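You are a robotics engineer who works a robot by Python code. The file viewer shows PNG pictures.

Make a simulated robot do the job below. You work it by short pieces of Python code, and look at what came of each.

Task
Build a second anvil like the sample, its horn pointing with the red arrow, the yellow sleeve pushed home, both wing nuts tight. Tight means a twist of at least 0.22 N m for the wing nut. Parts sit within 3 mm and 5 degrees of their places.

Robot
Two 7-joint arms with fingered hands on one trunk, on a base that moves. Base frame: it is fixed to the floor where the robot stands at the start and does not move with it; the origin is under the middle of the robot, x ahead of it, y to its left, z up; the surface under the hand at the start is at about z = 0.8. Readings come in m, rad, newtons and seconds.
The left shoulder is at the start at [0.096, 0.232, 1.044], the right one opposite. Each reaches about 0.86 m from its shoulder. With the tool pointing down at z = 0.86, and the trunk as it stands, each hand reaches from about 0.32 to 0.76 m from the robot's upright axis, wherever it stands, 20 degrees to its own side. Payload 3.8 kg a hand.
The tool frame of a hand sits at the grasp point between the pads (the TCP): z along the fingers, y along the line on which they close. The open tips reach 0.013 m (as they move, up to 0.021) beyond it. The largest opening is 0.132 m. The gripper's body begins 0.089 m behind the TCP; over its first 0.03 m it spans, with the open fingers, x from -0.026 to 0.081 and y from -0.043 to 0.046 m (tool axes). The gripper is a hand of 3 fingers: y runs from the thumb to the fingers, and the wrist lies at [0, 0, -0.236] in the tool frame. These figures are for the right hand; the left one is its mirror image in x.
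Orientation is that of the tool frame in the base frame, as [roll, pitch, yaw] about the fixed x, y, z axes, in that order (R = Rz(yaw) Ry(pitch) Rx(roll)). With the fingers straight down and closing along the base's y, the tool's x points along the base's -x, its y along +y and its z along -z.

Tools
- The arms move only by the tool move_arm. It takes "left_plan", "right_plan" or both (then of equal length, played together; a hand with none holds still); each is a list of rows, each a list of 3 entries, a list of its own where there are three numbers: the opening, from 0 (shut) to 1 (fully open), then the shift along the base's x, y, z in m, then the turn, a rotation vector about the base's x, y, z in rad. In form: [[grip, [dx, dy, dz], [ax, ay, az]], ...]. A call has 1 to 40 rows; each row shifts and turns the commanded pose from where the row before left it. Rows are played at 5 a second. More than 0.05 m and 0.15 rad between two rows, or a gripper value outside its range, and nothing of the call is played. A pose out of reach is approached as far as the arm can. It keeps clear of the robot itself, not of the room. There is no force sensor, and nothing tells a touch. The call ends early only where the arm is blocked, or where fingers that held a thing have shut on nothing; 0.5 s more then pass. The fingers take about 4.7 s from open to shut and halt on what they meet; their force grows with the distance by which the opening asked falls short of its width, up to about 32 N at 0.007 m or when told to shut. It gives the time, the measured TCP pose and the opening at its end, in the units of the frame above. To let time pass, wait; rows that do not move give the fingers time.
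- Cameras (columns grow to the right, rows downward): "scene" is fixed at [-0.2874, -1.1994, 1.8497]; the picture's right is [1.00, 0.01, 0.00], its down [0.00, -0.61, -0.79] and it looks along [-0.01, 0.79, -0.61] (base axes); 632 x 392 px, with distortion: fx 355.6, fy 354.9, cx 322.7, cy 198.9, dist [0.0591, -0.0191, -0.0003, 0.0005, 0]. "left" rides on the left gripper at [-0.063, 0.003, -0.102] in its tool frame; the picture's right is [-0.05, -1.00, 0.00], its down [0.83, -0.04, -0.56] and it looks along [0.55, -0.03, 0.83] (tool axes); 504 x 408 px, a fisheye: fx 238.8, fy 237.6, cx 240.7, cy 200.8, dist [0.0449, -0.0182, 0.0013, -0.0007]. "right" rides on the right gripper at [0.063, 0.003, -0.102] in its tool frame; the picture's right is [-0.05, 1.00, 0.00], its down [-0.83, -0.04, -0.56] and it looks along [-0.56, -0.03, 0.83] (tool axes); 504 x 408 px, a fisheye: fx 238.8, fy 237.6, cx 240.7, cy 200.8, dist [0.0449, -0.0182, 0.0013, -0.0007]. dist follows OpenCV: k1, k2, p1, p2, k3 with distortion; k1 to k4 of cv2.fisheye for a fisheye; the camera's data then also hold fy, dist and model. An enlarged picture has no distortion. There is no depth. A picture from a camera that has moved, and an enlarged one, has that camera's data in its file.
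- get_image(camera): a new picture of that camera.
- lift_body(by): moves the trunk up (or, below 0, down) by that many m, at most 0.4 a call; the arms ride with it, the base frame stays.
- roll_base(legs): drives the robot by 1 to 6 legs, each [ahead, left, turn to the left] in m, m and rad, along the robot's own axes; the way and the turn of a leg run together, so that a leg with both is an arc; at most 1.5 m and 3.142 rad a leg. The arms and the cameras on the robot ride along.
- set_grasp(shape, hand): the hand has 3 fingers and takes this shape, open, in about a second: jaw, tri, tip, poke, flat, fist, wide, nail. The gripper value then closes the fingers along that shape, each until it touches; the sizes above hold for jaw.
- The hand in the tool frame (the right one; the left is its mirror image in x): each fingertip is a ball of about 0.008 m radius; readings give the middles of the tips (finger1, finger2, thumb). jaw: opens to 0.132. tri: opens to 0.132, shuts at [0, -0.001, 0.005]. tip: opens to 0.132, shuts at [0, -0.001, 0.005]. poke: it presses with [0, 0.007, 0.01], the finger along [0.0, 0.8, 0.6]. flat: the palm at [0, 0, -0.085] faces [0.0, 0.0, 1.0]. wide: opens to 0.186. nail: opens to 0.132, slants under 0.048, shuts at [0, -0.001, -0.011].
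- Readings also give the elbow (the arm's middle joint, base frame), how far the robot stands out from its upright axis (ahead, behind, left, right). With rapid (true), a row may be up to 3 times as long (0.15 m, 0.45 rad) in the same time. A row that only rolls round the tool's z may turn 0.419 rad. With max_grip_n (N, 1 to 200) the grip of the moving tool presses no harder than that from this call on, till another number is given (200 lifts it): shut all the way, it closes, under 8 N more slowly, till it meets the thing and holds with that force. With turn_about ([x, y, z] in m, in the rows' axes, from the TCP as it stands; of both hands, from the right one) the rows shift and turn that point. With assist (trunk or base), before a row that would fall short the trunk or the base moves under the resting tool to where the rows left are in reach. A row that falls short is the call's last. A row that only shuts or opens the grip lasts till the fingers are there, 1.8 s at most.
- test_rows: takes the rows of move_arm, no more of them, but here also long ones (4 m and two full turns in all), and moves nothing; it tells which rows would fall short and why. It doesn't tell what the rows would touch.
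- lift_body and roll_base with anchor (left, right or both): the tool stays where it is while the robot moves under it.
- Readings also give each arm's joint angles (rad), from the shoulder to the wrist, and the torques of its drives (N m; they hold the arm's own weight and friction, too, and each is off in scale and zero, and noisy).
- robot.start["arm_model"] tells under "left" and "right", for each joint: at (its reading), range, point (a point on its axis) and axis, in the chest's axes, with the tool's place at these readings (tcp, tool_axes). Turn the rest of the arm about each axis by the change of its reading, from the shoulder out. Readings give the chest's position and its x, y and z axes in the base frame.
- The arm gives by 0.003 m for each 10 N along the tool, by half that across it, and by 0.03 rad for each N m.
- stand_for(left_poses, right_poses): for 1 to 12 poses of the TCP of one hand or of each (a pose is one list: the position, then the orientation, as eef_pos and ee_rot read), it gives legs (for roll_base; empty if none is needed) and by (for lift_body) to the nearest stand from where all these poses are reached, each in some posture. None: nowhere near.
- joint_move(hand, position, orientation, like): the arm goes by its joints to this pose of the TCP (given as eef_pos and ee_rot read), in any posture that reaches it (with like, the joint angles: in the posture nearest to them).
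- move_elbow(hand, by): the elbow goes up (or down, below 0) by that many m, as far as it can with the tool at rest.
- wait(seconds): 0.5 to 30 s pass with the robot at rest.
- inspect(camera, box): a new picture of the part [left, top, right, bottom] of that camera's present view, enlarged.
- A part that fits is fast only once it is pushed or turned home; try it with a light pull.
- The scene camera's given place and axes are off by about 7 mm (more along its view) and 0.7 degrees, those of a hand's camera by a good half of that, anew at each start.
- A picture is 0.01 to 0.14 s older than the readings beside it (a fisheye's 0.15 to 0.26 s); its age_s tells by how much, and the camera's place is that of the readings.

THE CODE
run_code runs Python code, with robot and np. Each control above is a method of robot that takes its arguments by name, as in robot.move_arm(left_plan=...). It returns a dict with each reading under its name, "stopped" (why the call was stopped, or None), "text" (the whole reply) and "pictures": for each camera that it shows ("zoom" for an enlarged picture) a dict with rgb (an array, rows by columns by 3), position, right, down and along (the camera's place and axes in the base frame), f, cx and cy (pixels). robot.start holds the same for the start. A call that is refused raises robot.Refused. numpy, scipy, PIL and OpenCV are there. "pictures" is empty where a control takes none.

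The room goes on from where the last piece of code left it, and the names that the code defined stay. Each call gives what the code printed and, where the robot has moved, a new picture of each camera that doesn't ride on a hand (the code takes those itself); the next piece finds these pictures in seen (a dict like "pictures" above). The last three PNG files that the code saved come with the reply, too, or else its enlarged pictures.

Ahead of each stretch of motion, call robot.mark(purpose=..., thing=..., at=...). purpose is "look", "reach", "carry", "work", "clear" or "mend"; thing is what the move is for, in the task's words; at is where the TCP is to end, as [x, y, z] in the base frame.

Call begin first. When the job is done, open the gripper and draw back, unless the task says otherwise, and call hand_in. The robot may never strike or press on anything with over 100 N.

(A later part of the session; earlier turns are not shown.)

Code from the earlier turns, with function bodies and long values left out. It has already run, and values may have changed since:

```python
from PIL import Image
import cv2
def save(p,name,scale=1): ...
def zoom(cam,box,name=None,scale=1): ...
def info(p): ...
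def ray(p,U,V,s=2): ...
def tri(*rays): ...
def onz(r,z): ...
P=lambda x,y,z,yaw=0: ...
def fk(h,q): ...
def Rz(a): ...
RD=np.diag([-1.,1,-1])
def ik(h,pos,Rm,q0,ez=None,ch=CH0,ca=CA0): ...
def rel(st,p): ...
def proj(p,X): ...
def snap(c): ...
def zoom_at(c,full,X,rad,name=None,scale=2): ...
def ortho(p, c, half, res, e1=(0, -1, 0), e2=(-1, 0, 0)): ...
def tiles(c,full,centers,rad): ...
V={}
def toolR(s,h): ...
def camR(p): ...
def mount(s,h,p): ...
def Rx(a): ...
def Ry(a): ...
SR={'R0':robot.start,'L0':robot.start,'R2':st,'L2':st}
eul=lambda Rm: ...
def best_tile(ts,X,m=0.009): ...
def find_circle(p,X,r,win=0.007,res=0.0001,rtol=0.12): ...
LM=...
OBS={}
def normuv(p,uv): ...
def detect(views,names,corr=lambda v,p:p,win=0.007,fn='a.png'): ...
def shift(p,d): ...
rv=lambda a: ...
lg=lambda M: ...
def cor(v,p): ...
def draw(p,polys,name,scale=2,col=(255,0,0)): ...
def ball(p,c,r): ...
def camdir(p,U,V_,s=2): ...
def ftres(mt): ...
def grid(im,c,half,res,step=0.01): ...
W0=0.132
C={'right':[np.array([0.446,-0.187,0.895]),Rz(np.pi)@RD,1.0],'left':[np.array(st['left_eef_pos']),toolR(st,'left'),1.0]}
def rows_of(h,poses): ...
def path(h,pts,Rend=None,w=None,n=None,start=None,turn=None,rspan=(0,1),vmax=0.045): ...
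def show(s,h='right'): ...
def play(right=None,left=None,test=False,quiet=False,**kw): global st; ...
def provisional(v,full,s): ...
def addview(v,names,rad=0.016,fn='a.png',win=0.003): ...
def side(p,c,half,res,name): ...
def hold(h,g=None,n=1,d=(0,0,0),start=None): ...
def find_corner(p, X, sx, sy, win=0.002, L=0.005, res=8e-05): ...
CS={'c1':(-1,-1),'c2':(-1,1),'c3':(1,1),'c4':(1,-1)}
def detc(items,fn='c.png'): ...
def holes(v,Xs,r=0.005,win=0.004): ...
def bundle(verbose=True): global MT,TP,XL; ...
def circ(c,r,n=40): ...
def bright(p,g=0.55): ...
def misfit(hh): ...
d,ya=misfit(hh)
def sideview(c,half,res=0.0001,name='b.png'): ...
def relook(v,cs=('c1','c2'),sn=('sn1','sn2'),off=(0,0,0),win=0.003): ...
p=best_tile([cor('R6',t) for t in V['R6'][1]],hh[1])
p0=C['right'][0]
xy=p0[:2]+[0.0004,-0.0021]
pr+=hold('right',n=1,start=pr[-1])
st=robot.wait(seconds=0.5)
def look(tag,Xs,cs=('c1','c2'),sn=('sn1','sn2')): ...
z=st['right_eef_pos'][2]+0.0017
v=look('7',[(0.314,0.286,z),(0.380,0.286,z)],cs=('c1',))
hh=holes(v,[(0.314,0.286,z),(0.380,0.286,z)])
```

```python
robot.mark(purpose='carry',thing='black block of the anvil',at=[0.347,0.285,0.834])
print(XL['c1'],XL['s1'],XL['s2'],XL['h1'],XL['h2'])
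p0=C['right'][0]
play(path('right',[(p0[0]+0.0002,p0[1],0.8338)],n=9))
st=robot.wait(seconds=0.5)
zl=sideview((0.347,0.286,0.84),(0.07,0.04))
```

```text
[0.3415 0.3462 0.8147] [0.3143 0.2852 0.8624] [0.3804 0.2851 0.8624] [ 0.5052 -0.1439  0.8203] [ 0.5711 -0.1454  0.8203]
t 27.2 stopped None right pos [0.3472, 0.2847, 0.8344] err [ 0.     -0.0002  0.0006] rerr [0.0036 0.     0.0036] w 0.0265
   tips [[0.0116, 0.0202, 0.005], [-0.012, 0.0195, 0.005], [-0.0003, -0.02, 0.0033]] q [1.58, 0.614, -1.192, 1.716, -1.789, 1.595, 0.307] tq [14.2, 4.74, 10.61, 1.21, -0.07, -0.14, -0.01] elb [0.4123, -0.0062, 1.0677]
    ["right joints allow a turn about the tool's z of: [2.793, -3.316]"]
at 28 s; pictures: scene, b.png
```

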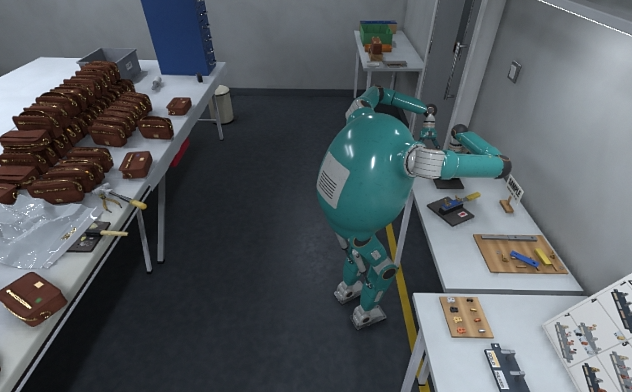

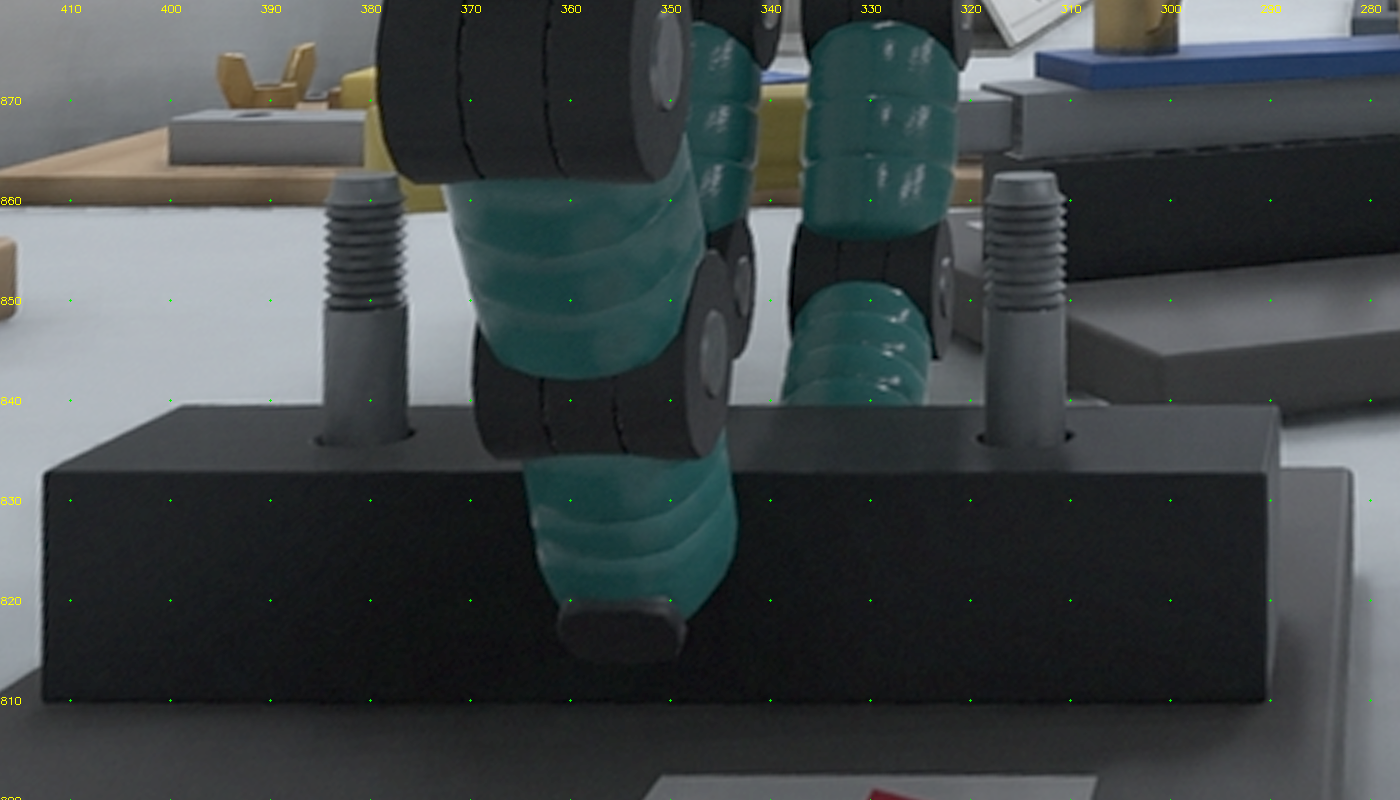

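```python
p0=C['right'][0]
robot.mark(purpose='clear',thing='black block of the anvil',at=[0.347,0.285,0.88])
play(hold('right',0.038/W0,1),quiet=True)
robot.mark(purpose='reach',thing='horn of the anvil',at=[0.4975,-0.1437,0.822])
pr=path('right',[(p0[0],p0[1],0.86),(0.352,0.27,0.895),(0.41,0.11,0.915),(0.48,-0.09,0.89),(0.4975,-0.1437,0.845)],Rz(np.pi-0.0228-0.003)@RD,n=20,rspan=(0.15,1))
play(pr)
st=robot.wait(seconds=0.5)
addview('R8',['h1','h2','bl1','bl2','w1'])
bundle(['R8','h1','h2']);print('true-cmd',TP['R8'][0]-C['right'][0],lg(TP['R8'][1]@C['right'][1].T))
save(V['R8'][0],'b.png',2)
```

```text
t 33.4 stopped None right pos [0.4968, -0.1444, 0.8459] err [-0.0007 -0.0007  0.0009] rerr [0.0016 0.001  0.0018] w 0.0395
   tips [[0.012, 0.0264, 0.0046], [-0.0121, 0.0265, 0.0046], [-0.0005, -0.0277, 0.0035]] q [0.967, 1.822, -0.967, 1.93, -1.454, 1.161, -0.649] tq [5.78, 16.76, 8.89, -0.59, 0.09, -0.13, -0.04] elb [0.305, -0.3405, 1.197]
    ["right joints allow a turn about the tool's z of: [3.665, -2.269]"]
R8 h1 [ 0.5038 -0.1434  0.8203] 0.0049
R8 h2 [ 0.5701 -0.145   0.8203] 0.00514
R8 bl1 [ 0.4678 -0.2413  0.8213] 0.0053
R8 bl2 [ 0.5123 -0.2829  0.8213] 0.00519
R8 w1 [ 0.412  -0.2146  0.8099] 0.00742
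cost 4427.1 mountR [ 0.0006  0.0031  0.003  -0.0022 -0.0058 -0.0001] mountL [ 0.     -0.0011  0.0045 -0.0004 -0.0021  0.0013] odo [-0.0012  0.0013 -0.0007]
R8 [ 0.0004  0.0001 -0.0026 -0.0101  0.0144  0.0021] [ 0.4971 -0.1441  0.8435]
h1 [ 0.5051 -0.1439  0.8199]
h2 [ 0.5704 -0.1454  0.8203]
outliers [(('R0', 'h2'), np.float64(3.9)), (('R0', 'bl1'), np.float64(9.3)), (('R0', 'w1'), np.float64(8.1)), (('R1', 'h2'), np.float64(3.5)), (('R1', 'bl1'), np.float64(8.1)), (('R1', 'w1'), np.float64(7.5)), (('R2', 'bl1'), np.float64(4.7)), (('R2', 'w1'), np.float64(6.2)), (('R3', 'h1'), np.float64(5.5)), (('R3', 'bl1'), np.float64(15.6)), (('L0', 'h2'), np.float64(3.7)), (('L0', 'bl1'), np.float64(3.4)), (('R3', 'w1'), np.float64(12.4)), (('R4', 'bk1'), np.float64(3.5)), (('R4', 'h1'), np.float64(4.1)), (('R4', 'bl1'), np.float64(12.8)), (('R4', 'bl2'), np.float64(6.5)), (('R8', 'h1'), np.float64(5.0)), (('R8', 'h2'), np.float64(7.7)), (('R8', 'bl1'), np.float64(45.7)), (('R8', 'bl2'), np.float64(14.5)), (('R8', 'w1'), np.float64(25.3))]
true-cmd [-0.0004 -0.0004 -0.0015] [-0.0107  0.0154  0.0039]
at 34 s; pictures: scene, a.png, b.png
```

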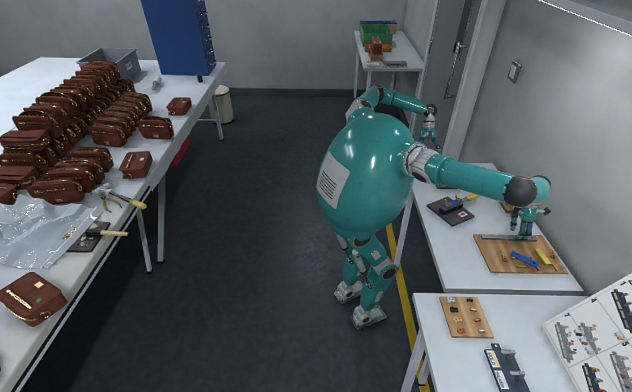

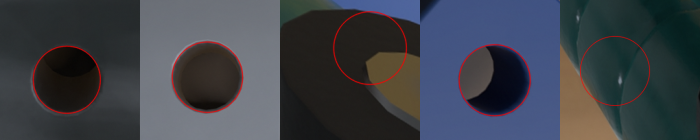

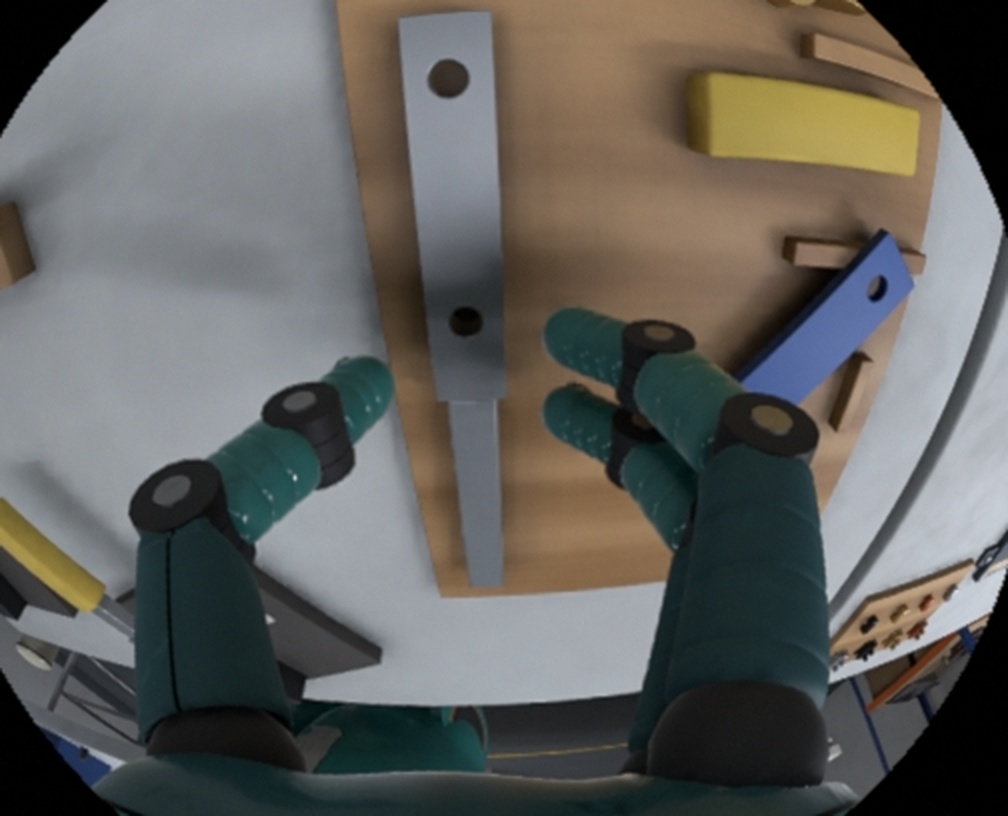

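```python
for k in ('bl1','w1'): OBS.pop(('R8',k))
bundle(['R8','h1','h2','w1','bl1','bl2']);print('true-cmd',TP['R8'][0]-C['right'][0],lg(TP['R8'][1]@C['right'][1].T))
pr=path('right',[(0.495,-0.135,0.88),(0.46,-0.06,0.91),(0.40,0.12,0.91),(0.315,0.27,0.895),(0.307,0.285,0.883)],Rz(np.pi)@RD,n=24)
play(pr,test=True)
zsv=cor('R8',zoom_at('right',cor('R8',V['R8'][0]),(0.558,-0.245,0.818),0.05,'a.png'))
```

```text
cost 45.8 mountR [ 0.0003  0.003   0.0029 -0.0026 -0.0034 -0.0007] mountL [-0.0005 -0.0006  0.0053  0.001  -0.0006  0.0006] odo [-0.0011  0.0011  0.0002]
R8 [ 0.0009 -0.0004 -0.0007  0.0011  0.0007  0.0002] [ 0.4976 -0.1446  0.8454]
bl1 [ 0.4643 -0.2383  0.8215]
bl2 [ 0.5135 -0.2822  0.8214]
h1 [ 0.5049 -0.1438  0.8204]
h2 [ 0.5709 -0.1454  0.8205]
w1 [ 0.4119 -0.2178  0.8101]
outliers []
true-cmd [ 0.0001 -0.0009  0.0004] [0.0005 0.0017 0.002 ]
every row is in reach
right fingertips at the last pose, as now bent (base frame): [[0.319, 0.258, 0.878], [0.295, 0.258, 0.878], [0.307, 0.313, 0.879]]
at 34 s; pictures: scene, a.png
```

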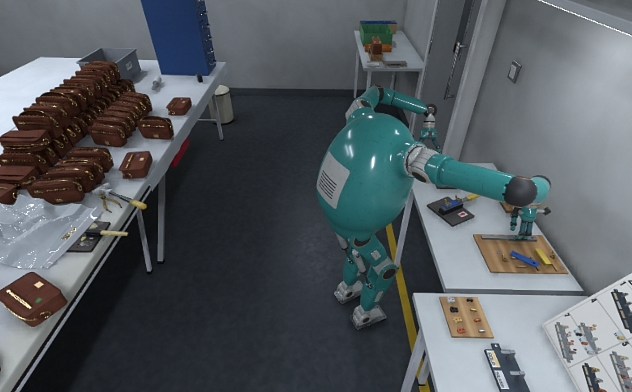

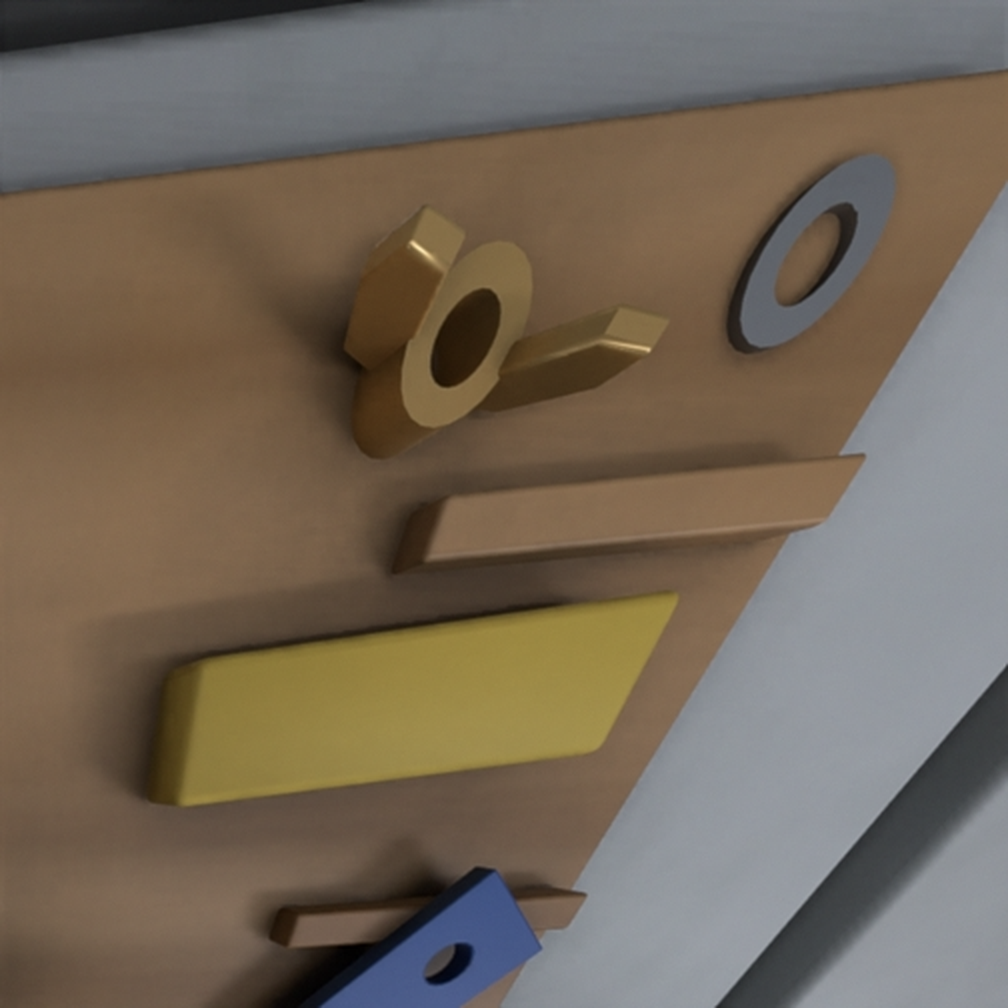

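```python
pr=path('right',[(0.4975,-0.1430,0.8212)],n=5)
pr+=hold('right',0,1,start=pr[-1])
play(pr,max_grip_n=20)
st=robot.wait(seconds=0.5);show(st)
addview('R9',['h1','h2','bl2'])
save(V['R9'][0],'b.png',2)
```

```text
t 37.1 stopped None right pos [0.4979, -0.1424, 0.8204] err [ 0.0004  0.0006 -0.0008] rerr [-0.0006  0.001   0.0018] w 0.021
   tips [[0.0126, 0.0143, 0.0042], [-0.0122, 0.0137, 0.004], [0.0002, -0.0198, 0.0031]] q [0.939, 1.78, -0.983, 1.918, -1.501, 1.126, -0.63] tq [5.43, 16.57, 8.04, -0.03, 0.08, -0.1, 0.01] elb [0.3104, -0.3369, 1.1837]
    ["right joints allow a turn about the tool's z of: [3.491, -2.269]"]
t 37.6 stopped None right pos [0.4979, -0.1426, 0.8205] err [ 0.0004  0.0004 -0.0007] rerr [-0.0006  0.001   0.0018] w 0.0202
   tips [[0.0123, 0.0129, 0.0043], [-0.0113, 0.0141, 0.0045], [0.0002, -0.0198, 0.0031]] q [0.939, 1.78, -0.983, 1.918, -1.501, 1.126, -0.63] tq [6.04, 15.62, 7.93, 0.08, -0.1, 0.09, 0.06] elb [0.3104, -0.3369, 1.1837]
R9 h1 [ 0.5059 -0.1401  0.8204] 0.00472
R9 h2 [ 0.5708 -0.1424  0.8205] 0.00542
R9 bl2 [ 0.5143 -0.2806  0.8214] 0.0051
at 38 s; pictures: scene, a.png, b.png
```

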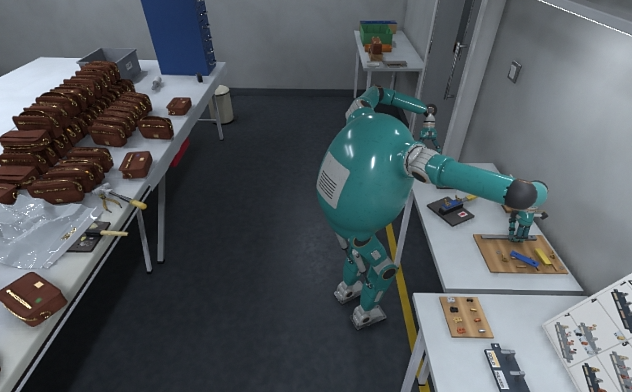

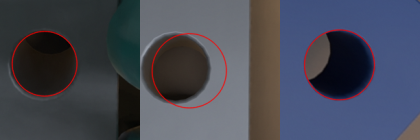

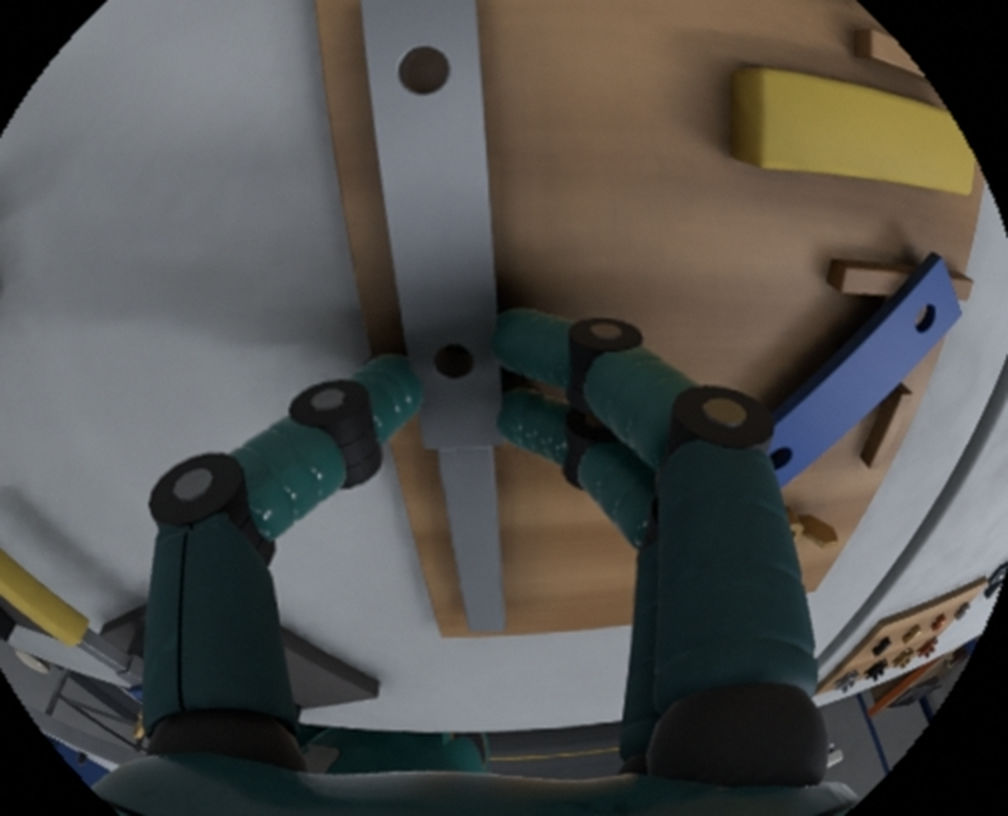

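```python
for k in [k for k in OBS if k[0]=='R9']: OBS.pop(k)
robot.mark(purpose='carry',thing='horn of the anvil',at=[0.307,0.283,0.849])
play(path('right',[(0.4975,-0.1430,0.85)],n=5))
st=robot.wait(seconds=0.5)
def inhand(Xs,r=0.0049,win=0.005):
    full=snap('right');provisional('Rx',full,st);t,Rt=TP['Rx']
    W=[t+Rt@np.array(X) for X in Xs]
    V['Rx']=(full,tiles('right',cor('Rx',full),W,0.017))
    hh=holes('Rx',W,r,win);loc=(hh-t)@Rt;print('in hand',loc);return loc
loc=inhand([(0.008,-0.003,0),(0.074,-0.003,0)])
save(V['Rx'][0],'b.png',2)
zl=sideview((0.48,-0.14,0.85),(0.13,0.04),0.0002,'c.png')
```

```text
t 38.9 stopped None right pos [0.4964, -0.1424, 0.851] err [-0.0011  0.0006  0.001 ] rerr [-0.0006  0.001   0.0018] w 0.0201
   tips [[0.0121, 0.0129, 0.0047], [-0.0113, 0.0141, 0.0045], [0.0002, -0.0198, 0.0031]] q [0.963, 1.831, -0.949, 1.941, -1.447, 1.171, -0.644] tq [7.11, 17.68, 10.24, -0.5, 0.05, -0.01, -0.05] elb [0.3018, -0.3407, 1.201]
    ["right joints allow a turn about the tool's z of: [3.491, -2.269]"]
hole [ 0.5048 -0.1397  0.8509] 0.0048
hole [ 0.5698 -0.1401  0.8508] 0.00512
scaled [array([ 0.504 , -0.1395,  0.8493]), array([ 0.57  , -0.1399,  0.8492])]
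in hand [[ 0.0076 -0.0032  0.0016]
 [ 0.0736 -0.0044  0.0016]]
at 39 s; pictures: scene, a.png, b.png, c.png
```

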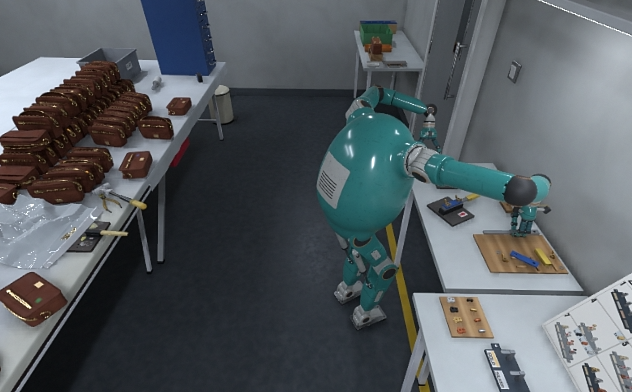

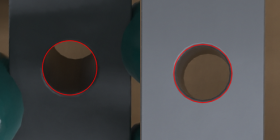

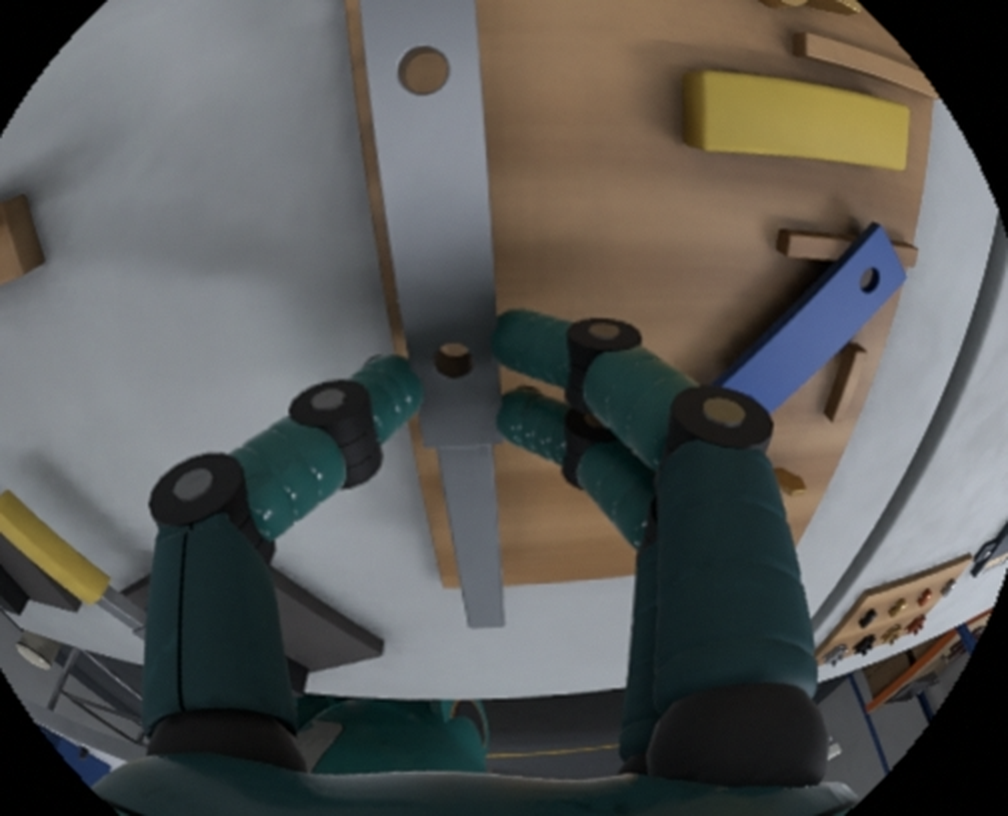

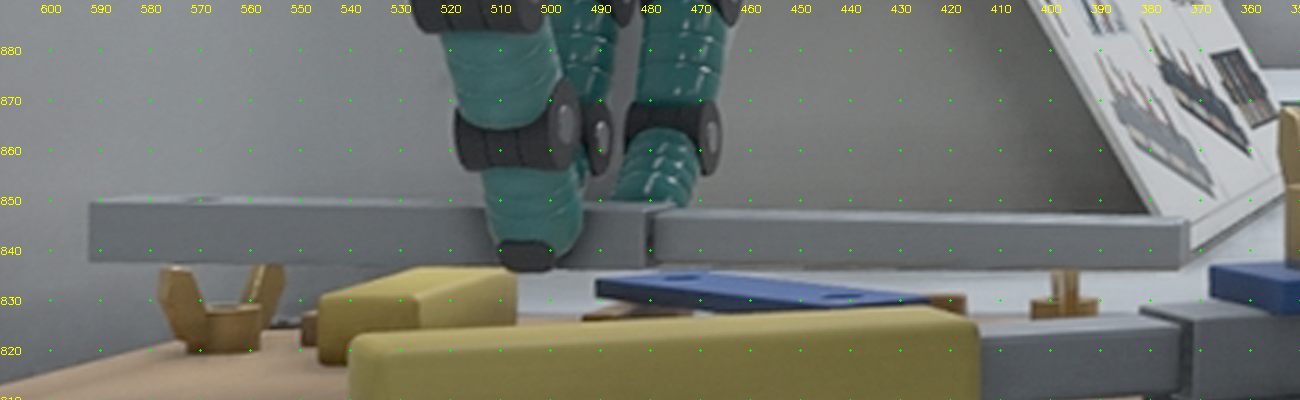

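```python
def place_pose(loc,z):
    a=np.arctan2(*(XL['s2']-XL['s1'])[[1,0]])+np.arctan2(*(loc[1]-loc[0])[[1,0]])
    Rt=Rz(np.pi+a)@RD;t=(XL['s1']+XL['s2'])/2-Rt@loc.mean(0)-[0.0003,-0.0003,0];t[2]=z
    return t,Rz(-0.004)@Rt
t,Rt=place_pose(loc,0.882);print(t)
pr=path('right',[(0.495,-0.135,0.885),(0.465,-0.06,0.915),(0.40,0.12,0.915),(t[0]+0.008,t[1]-0.015,0.898),t],Rt,n=22)
if play(pr,test=True):
    play(pr);st=robot.wait(seconds=0.5)
    Xs=[XL[k]*[1,1,0]+[0,0,0.8803] for k in ('s1','s2')]
    v=look('10',Xs);hh=holes(v,Xs);misfit(hh)
    zl=sideview((0.335,0.286,0.86),(0.07,0.03))
    save(V[v][0],'d.png',2)
```

```text
[0.3063 0.2825 0.882 ]
every row is in reach
right fingertips at the last pose, as now bent (base frame): [[0.318, 0.269, 0.877], [0.294, 0.269, 0.877], [0.307, 0.302, 0.879]]
t 44.3 stopped None right pos [0.305, 0.2825, 0.882] err [-0.0013  0.      0.    ] rerr [ 0.0047  0.0029 -0.0014] w 0.0201
   tips [[0.0121, 0.0129, 0.0047], [-0.0113, 0.0141, 0.0045], [0.0002, -0.0198, 0.0031]] q [1.641, 0.599, -1.138, 1.841, -1.716, 1.684, 0.487] tq [13.7, 5.31, 11.15, 0.97, -0.07, -0.11, -0.01] elb [0.4112, 0.0051, 1.0895]
    ["right joints allow a turn about the tool's z of: [2.618, -3.491]"]
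c1 [-0.0013 -0.0007  0.    ]
c2 [-0.0013 -0.0007  0.    ]
cost 48.6 mountR [ 0.0003  0.0029  0.0028 -0.0026 -0.0034 -0.0011] mountL [-0.0003 -0.0004  0.0053  0.001  -0.0006  0.0003] odo [-0.001   0.0009  0.0003]
R10 [ 0.0008  0.0005 -0.0001 -0.0002 -0.0022  0.0006] [0.3061 0.2828 0.8822]
outliers []
true-cmd [-0.0002  0.0004  0.0002] [ 0.0045  0.0007 -0.0009]
hole [0.3138 0.286  0.8803] 0.00482
hole [0.38   0.2855 0.8803] 0.00524
scaled [array([0.314 , 0.2859, 0.8807]), array([0.38  , 0.2854, 0.8807])]
d [[-0.      0.0008  0.0182]
 [-0.0001  0.0004  0.0182]] yaw -0.006802396894735287
at 45 s; pictures: scene, a.png, b.png, d.png
```

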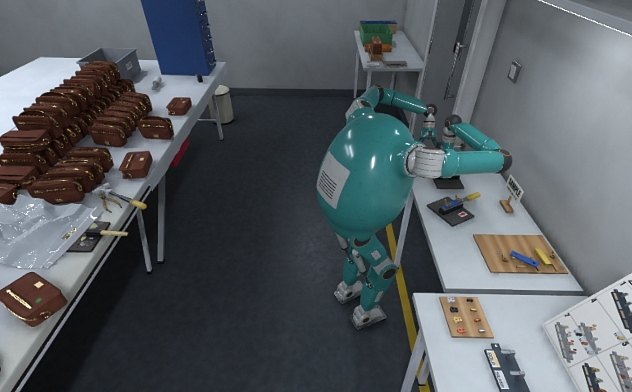

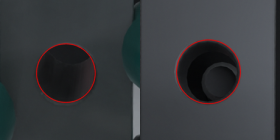

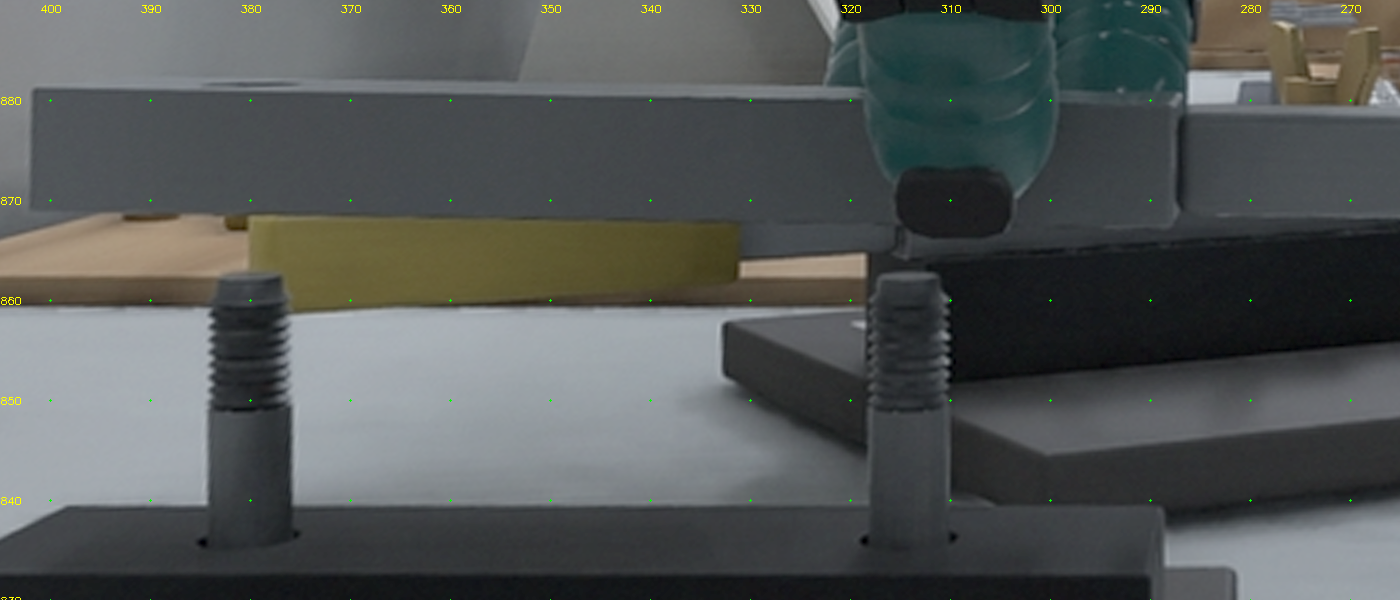

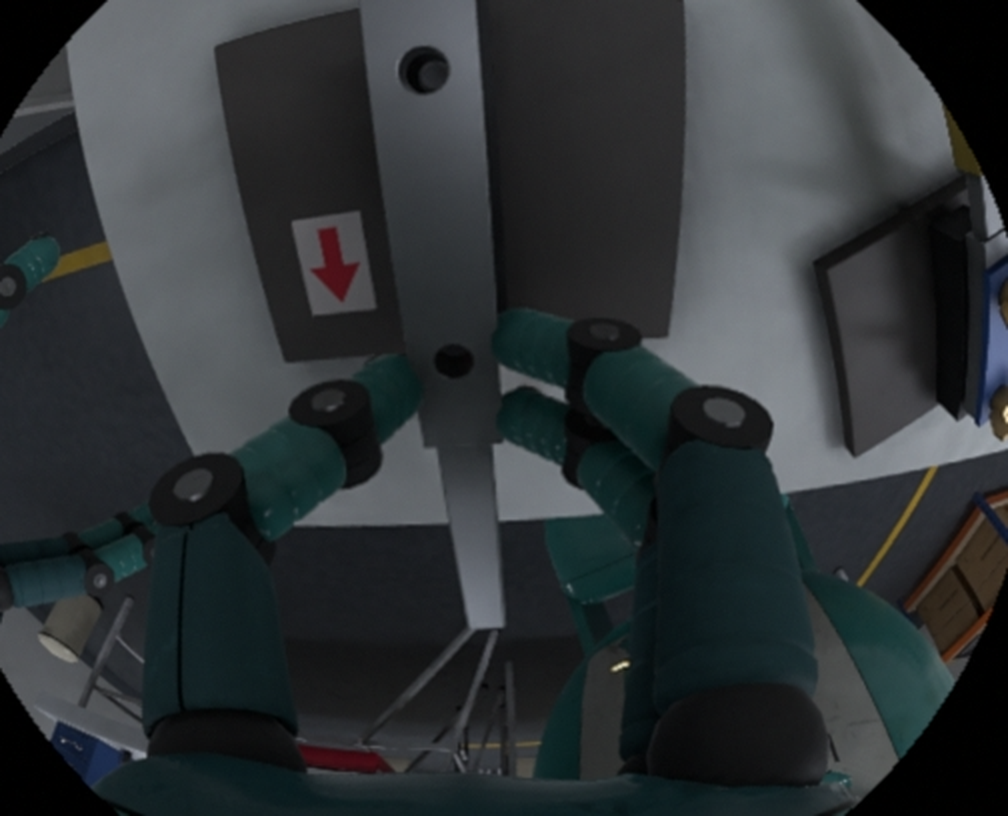

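```python
p0=C['right'][0];xy=p0[:2]+[0.0001,-0.0007]
pr=path('right',[(*xy,0.879)],Ry(0.014)@Rz(0.006)@C['right'][1],n=2);pr+=path('right',[(*xy,0.8715)],n=3,start=pr[-1])
play(pr)
if st['right_eef_pos'][2]-C['right'][0][2]<0.0018:
    play(path('right',[(*xy,0.8495)],n=6))
st=robot.wait(seconds=0.5)
zl=sideview((0.335,0.286,0.85),(0.07,0.03))
save(snap('right'),'d.png',2)
```

```text
t 46.0 stopped None right pos [0.306, 0.281, 0.8713] err [-0.0004 -0.0008 -0.0002] rerr [ 0.0008 -0.      0.0006] w 0.0201
   tips [[0.0121, 0.0129, 0.0047], [-0.0113, 0.0141, 0.0045], [0.0002, -0.0198, 0.0031]] q [1.621, 0.599, -1.147, 1.834, -1.724, 1.669, 0.469] tq [13.6, 4.85, 10.94, 1.22, -0.06, -0.17, -0.04] elb [0.4143, 0.0011, 1.0824]
    ["right joints allow a turn about the tool's z of: [2.618, -3.491]"]
t 47.5 stopped None right pos [0.3067, 0.2834, 0.8496] err [0.0003 0.0016 0.0001] rerr [ 0.0008 -0.      0.0006] w 0.0201
   tips [[0.0118, 0.0128, 0.0041], [-0.0113, 0.0141, 0.0045], [0.0002, -0.0198, 0.0031]] q [1.59, 0.59, -1.175, 1.822, -1.766, 1.639, 0.459] tq [13.73, 4.58, 10.77, 1.56, 0.18, -0.04, 0.04] elb [0.4111, 0.0002, 1.0709]
    ["right joints allow a turn about the tool's z of: [2.618, -3.491]"]
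at 48 s; pictures: scene, b.png, d.png
```

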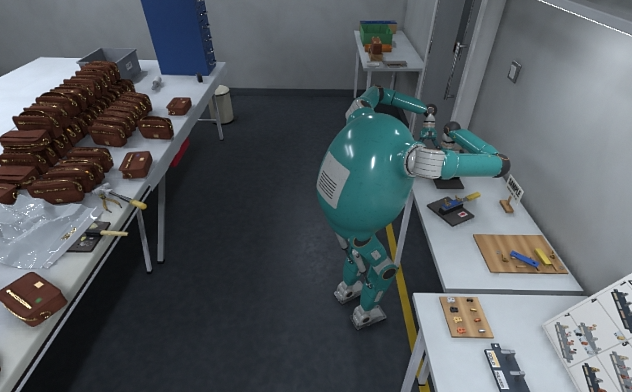

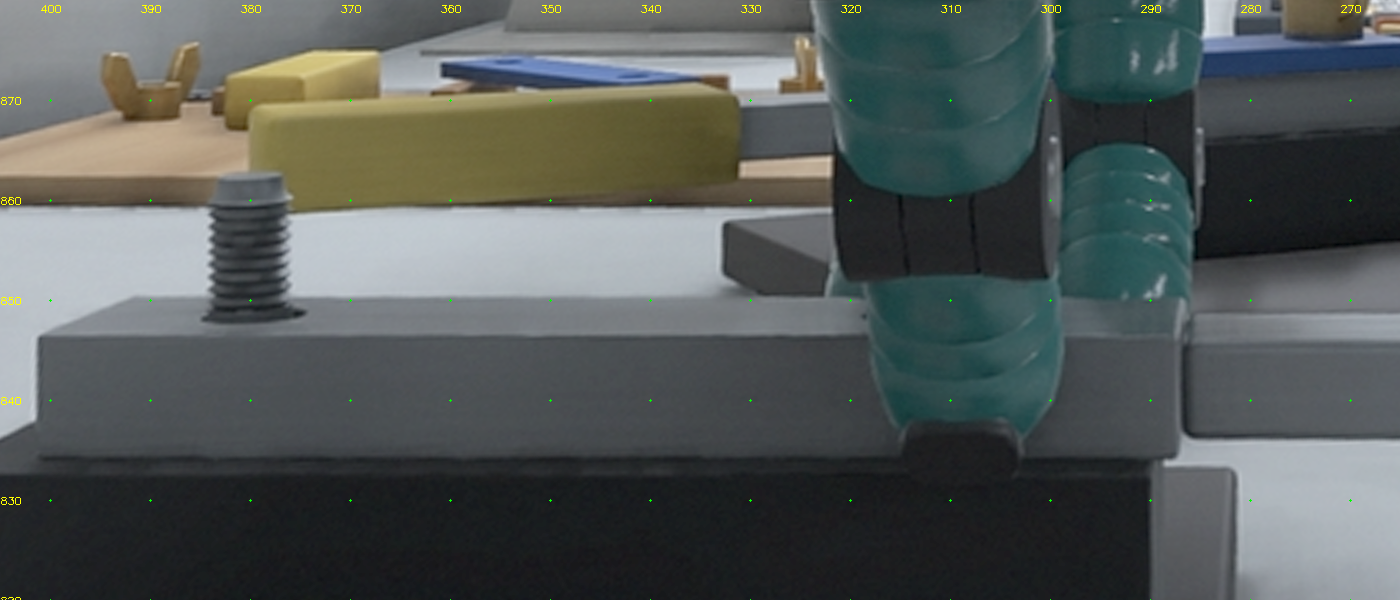

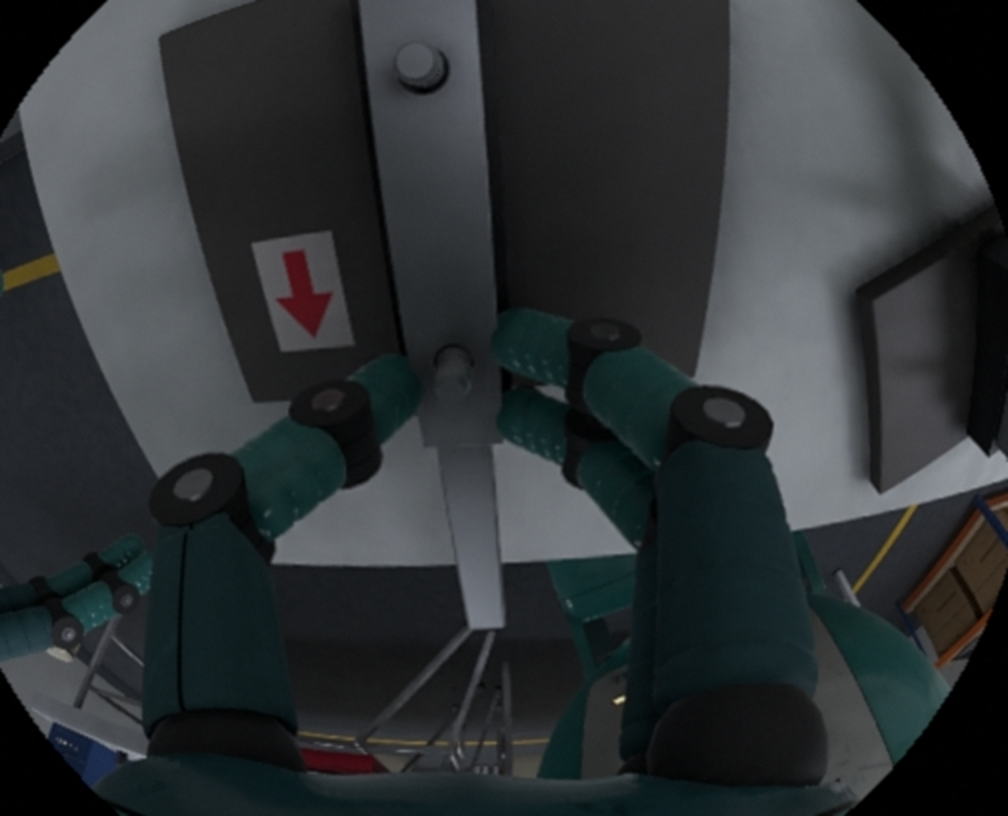

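```python
def topview(p,c,half,res,name,marks=()):
    im=grid(ortho(p,c,half,res),c,half,res)
    for X,r in marks: cv2.circle(im,(int((c[1]-X[1]+half)/res),int((c[0]-X[0]+half)/res)),int(r/res),(255,0,0),1,cv2.LINE_AA)
    Image.fromarray(im).save(name)
def feet(t,Rt,w): return [(t+Rt@[0.012,w/2+0.008,0.005],0.008),(t+Rt@[-0.012,w/2+0.008,0.005],0.008),(t+Rt@[0,-w/2-0.009,0.0035],0.0088)]
a=np.arctan2(*(XL['bl2']-XL['bl1'])[[1,0]]);Rs=Rz(np.pi+a)@RD;ts=(XL['bl1']+XL['bl2'])/2-0.010*Rs[:,0];print(a,ts)
topview(cor('R4',V['R4'][0]),(0.485,-0.26,0.8165),0.06,0.00013,'a.png',feet(ts,Rs,0.034))
zz=sideview((0.48,-0.26,0.82),(0.05,0.02),0.0001,'b.png')
```

```text
-0.7276099663985464 [ 0.4815 -0.2536  0.8215]
at 48 s; pictures: a.png, b.png
```

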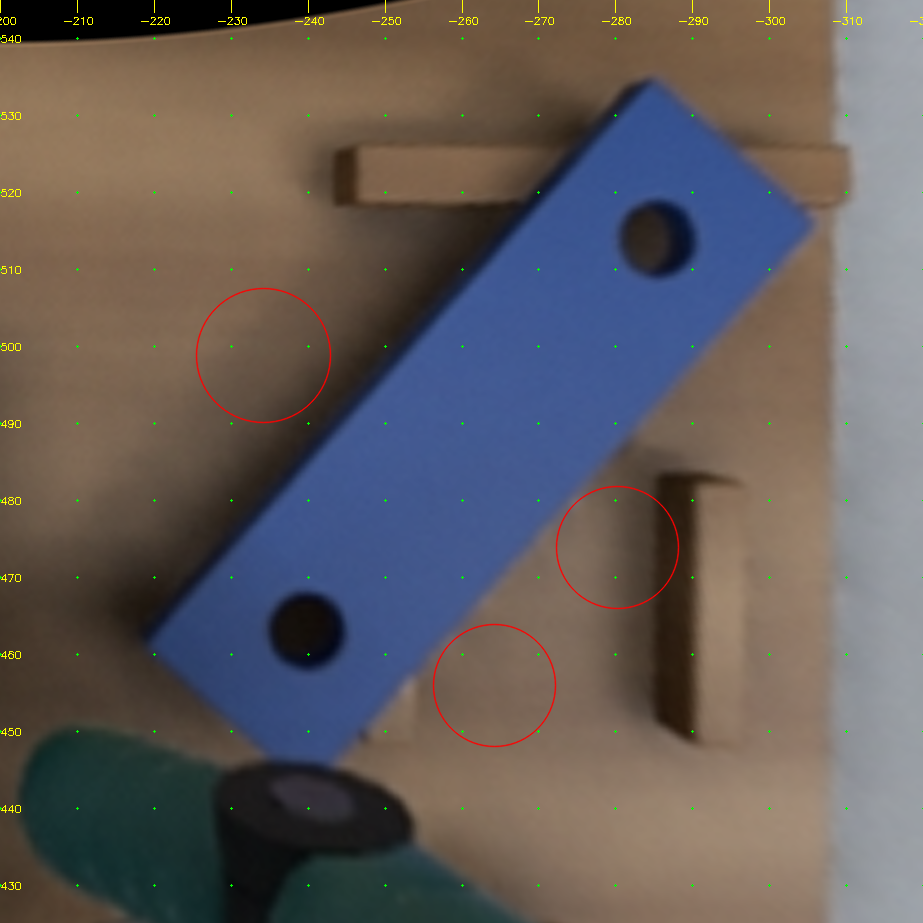

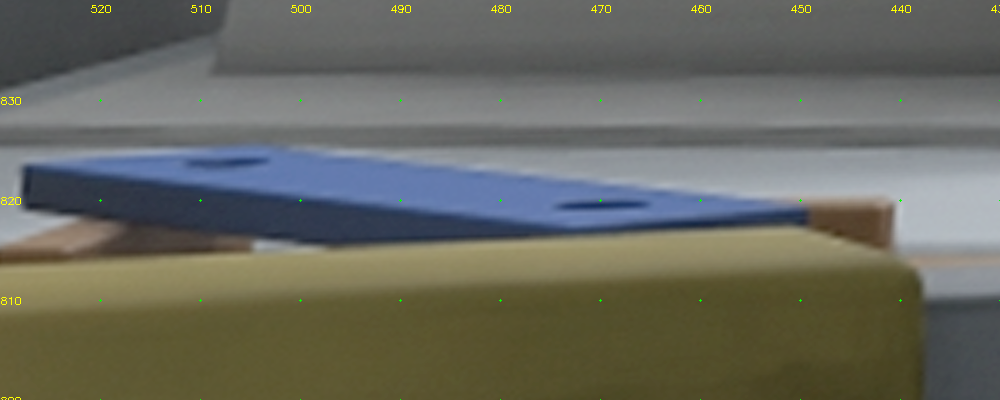

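```python
p0=C['right'][0]
robot.mark(purpose='clear',thing='horn of the anvil',at=[0.306,0.282,0.885])
play(hold('right',0.033/W0,1),quiet=True)
ts=(XL['bl1']+XL['bl2'])/2-0.011*Rs[:,0]
robot.mark(purpose='reach',thing='blue strap of the anvil',at=[float(ts[0]),float(ts[1]),0.823])
pr=path('right',[(p0[0],p0[1],0.875),(0.312,0.27,0.90),(0.40,0.10,0.915),(0.47,-0.19,0.885),(ts[0],ts[1],0.845)],Rs,n=22,rspan=(0.15,1))
if play(pr,test=True):
    play(pr)
    st=robot.wait(seconds=0.5)
    addview('R11',['bl1','bl2','w1'])
    save(V['R11'][0],'b.png',2)
    zl=sideview((0.29,0.286,0.845),(0.125,0.035),0.0002,'c.png')
```

```text
every row is in reach
right fingertips at the last pose, as now bent (base frame): [[0.473, -0.279, 0.841], [0.455, -0.263, 0.841], [0.497, -0.234, 0.842]]
t 54.1 stopped None right pos [0.4809, -0.2528, 0.846] err [0.0002 0.0002 0.001 ] rerr [0.0045 0.0027 0.0036] w 0.0341
   tips [[0.012, 0.0248, 0.0043], [-0.0112, 0.0247, 0.0053], [0.0, -0.0251, 0.0041]] q [0.834, 2.066, -1.112, 1.876, -1.218, 0.918, -0.328] tq [3.81, 17.65, 7.29, -1.03, -0.13, -0.08, 0.04] elb [0.2594, -0.3531, 1.2554]
    ["right joints allow a turn about the tool's z of: [3.316, -2.618]"]
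R11 bl1 [ 0.4648 -0.2378  0.8215] 0.00489
R11 bl2 [ 0.5138 -0.2817  0.8215] 0.00488
R11 w1 [ 0.4123 -0.2174  0.8101] 0.00799
at 55 s; pictures: scene, a.png, b.png, c.png
```

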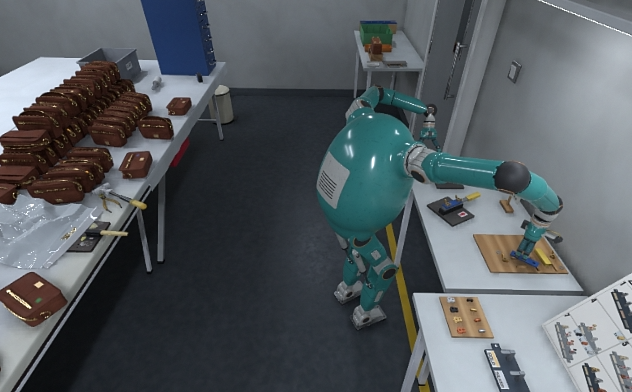

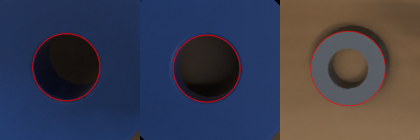

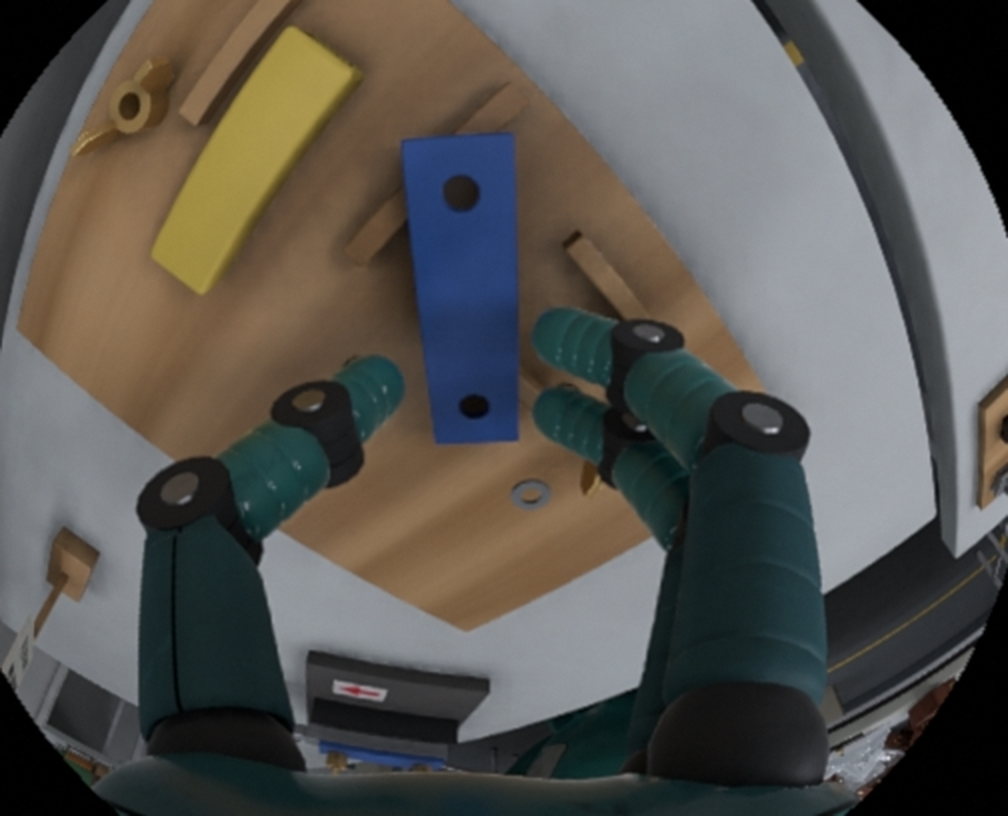

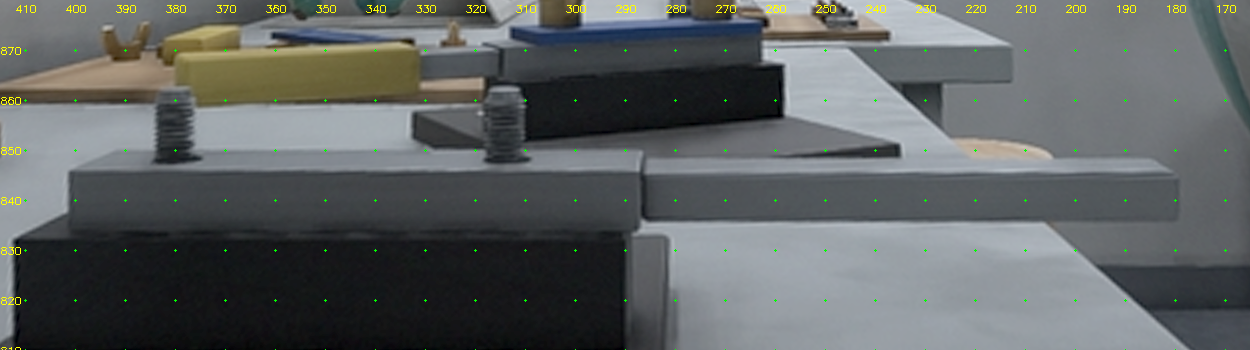

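```python
V['R11'][1].extend(tiles('right',cor('R11',V['R11'][0]),[LM['n2'][0]],0.025))
detect(['R11'],['n2'],corr=cor,win=0.003,fn='c.png')
bundle(['R11','bl1','bl2','n2','n1']);print('true-cmd',TP['R11'][0]-C['right'][0],lg(TP['R11'][1]@C['right'][1].T))
zsv2=cor('R11',zoom_at('right',cor('R11',V['R11'][0]),(0.565,-0.25,0.82),0.05))
topview(zsv2,(0.565,-0.25,0.8245),0.05,0.00011,'a.png')
topview(cor('R8',zsv),(0.565,-0.25,0.8245),0.05,0.00011,'b.png')
zb=cor('R11',zoom_at('right',cor('R11',V['R11'][0]),(0.485,-0.265,0.82),0.04))
topview(zb,(0.485,-0.265,0.8175),0.04,0.0001,'c.png',feet(*TP['R11'],0.033))
```

```text
R11 n2 [ 0.6063 -0.2394  0.8186] 0.00427
cost 52.8 mountR [ 0.0003  0.0029  0.0028 -0.0026 -0.0033 -0.0013] mountL [-0.0004 -0.0004  0.0053  0.0011 -0.0004  0.0001] odo [-0.0009  0.0009  0.0004]
R11 [-0.     -0.0006  0.      0.0001  0.0005 -0.0004] [ 0.4809 -0.253   0.8462]
bl1 [ 0.4644 -0.2383  0.8215]
bl2 [ 0.5136 -0.2821  0.8215]
n1 [ 0.4174 -0.2609  0.8186]
n2 [ 0.6062 -0.2399  0.8187]
outliers []
true-cmd [ 0.0002 -0.      0.0012] [0.0032 0.0017 0.0032]
at 55 s; pictures: a.png, b.png, c.png
```

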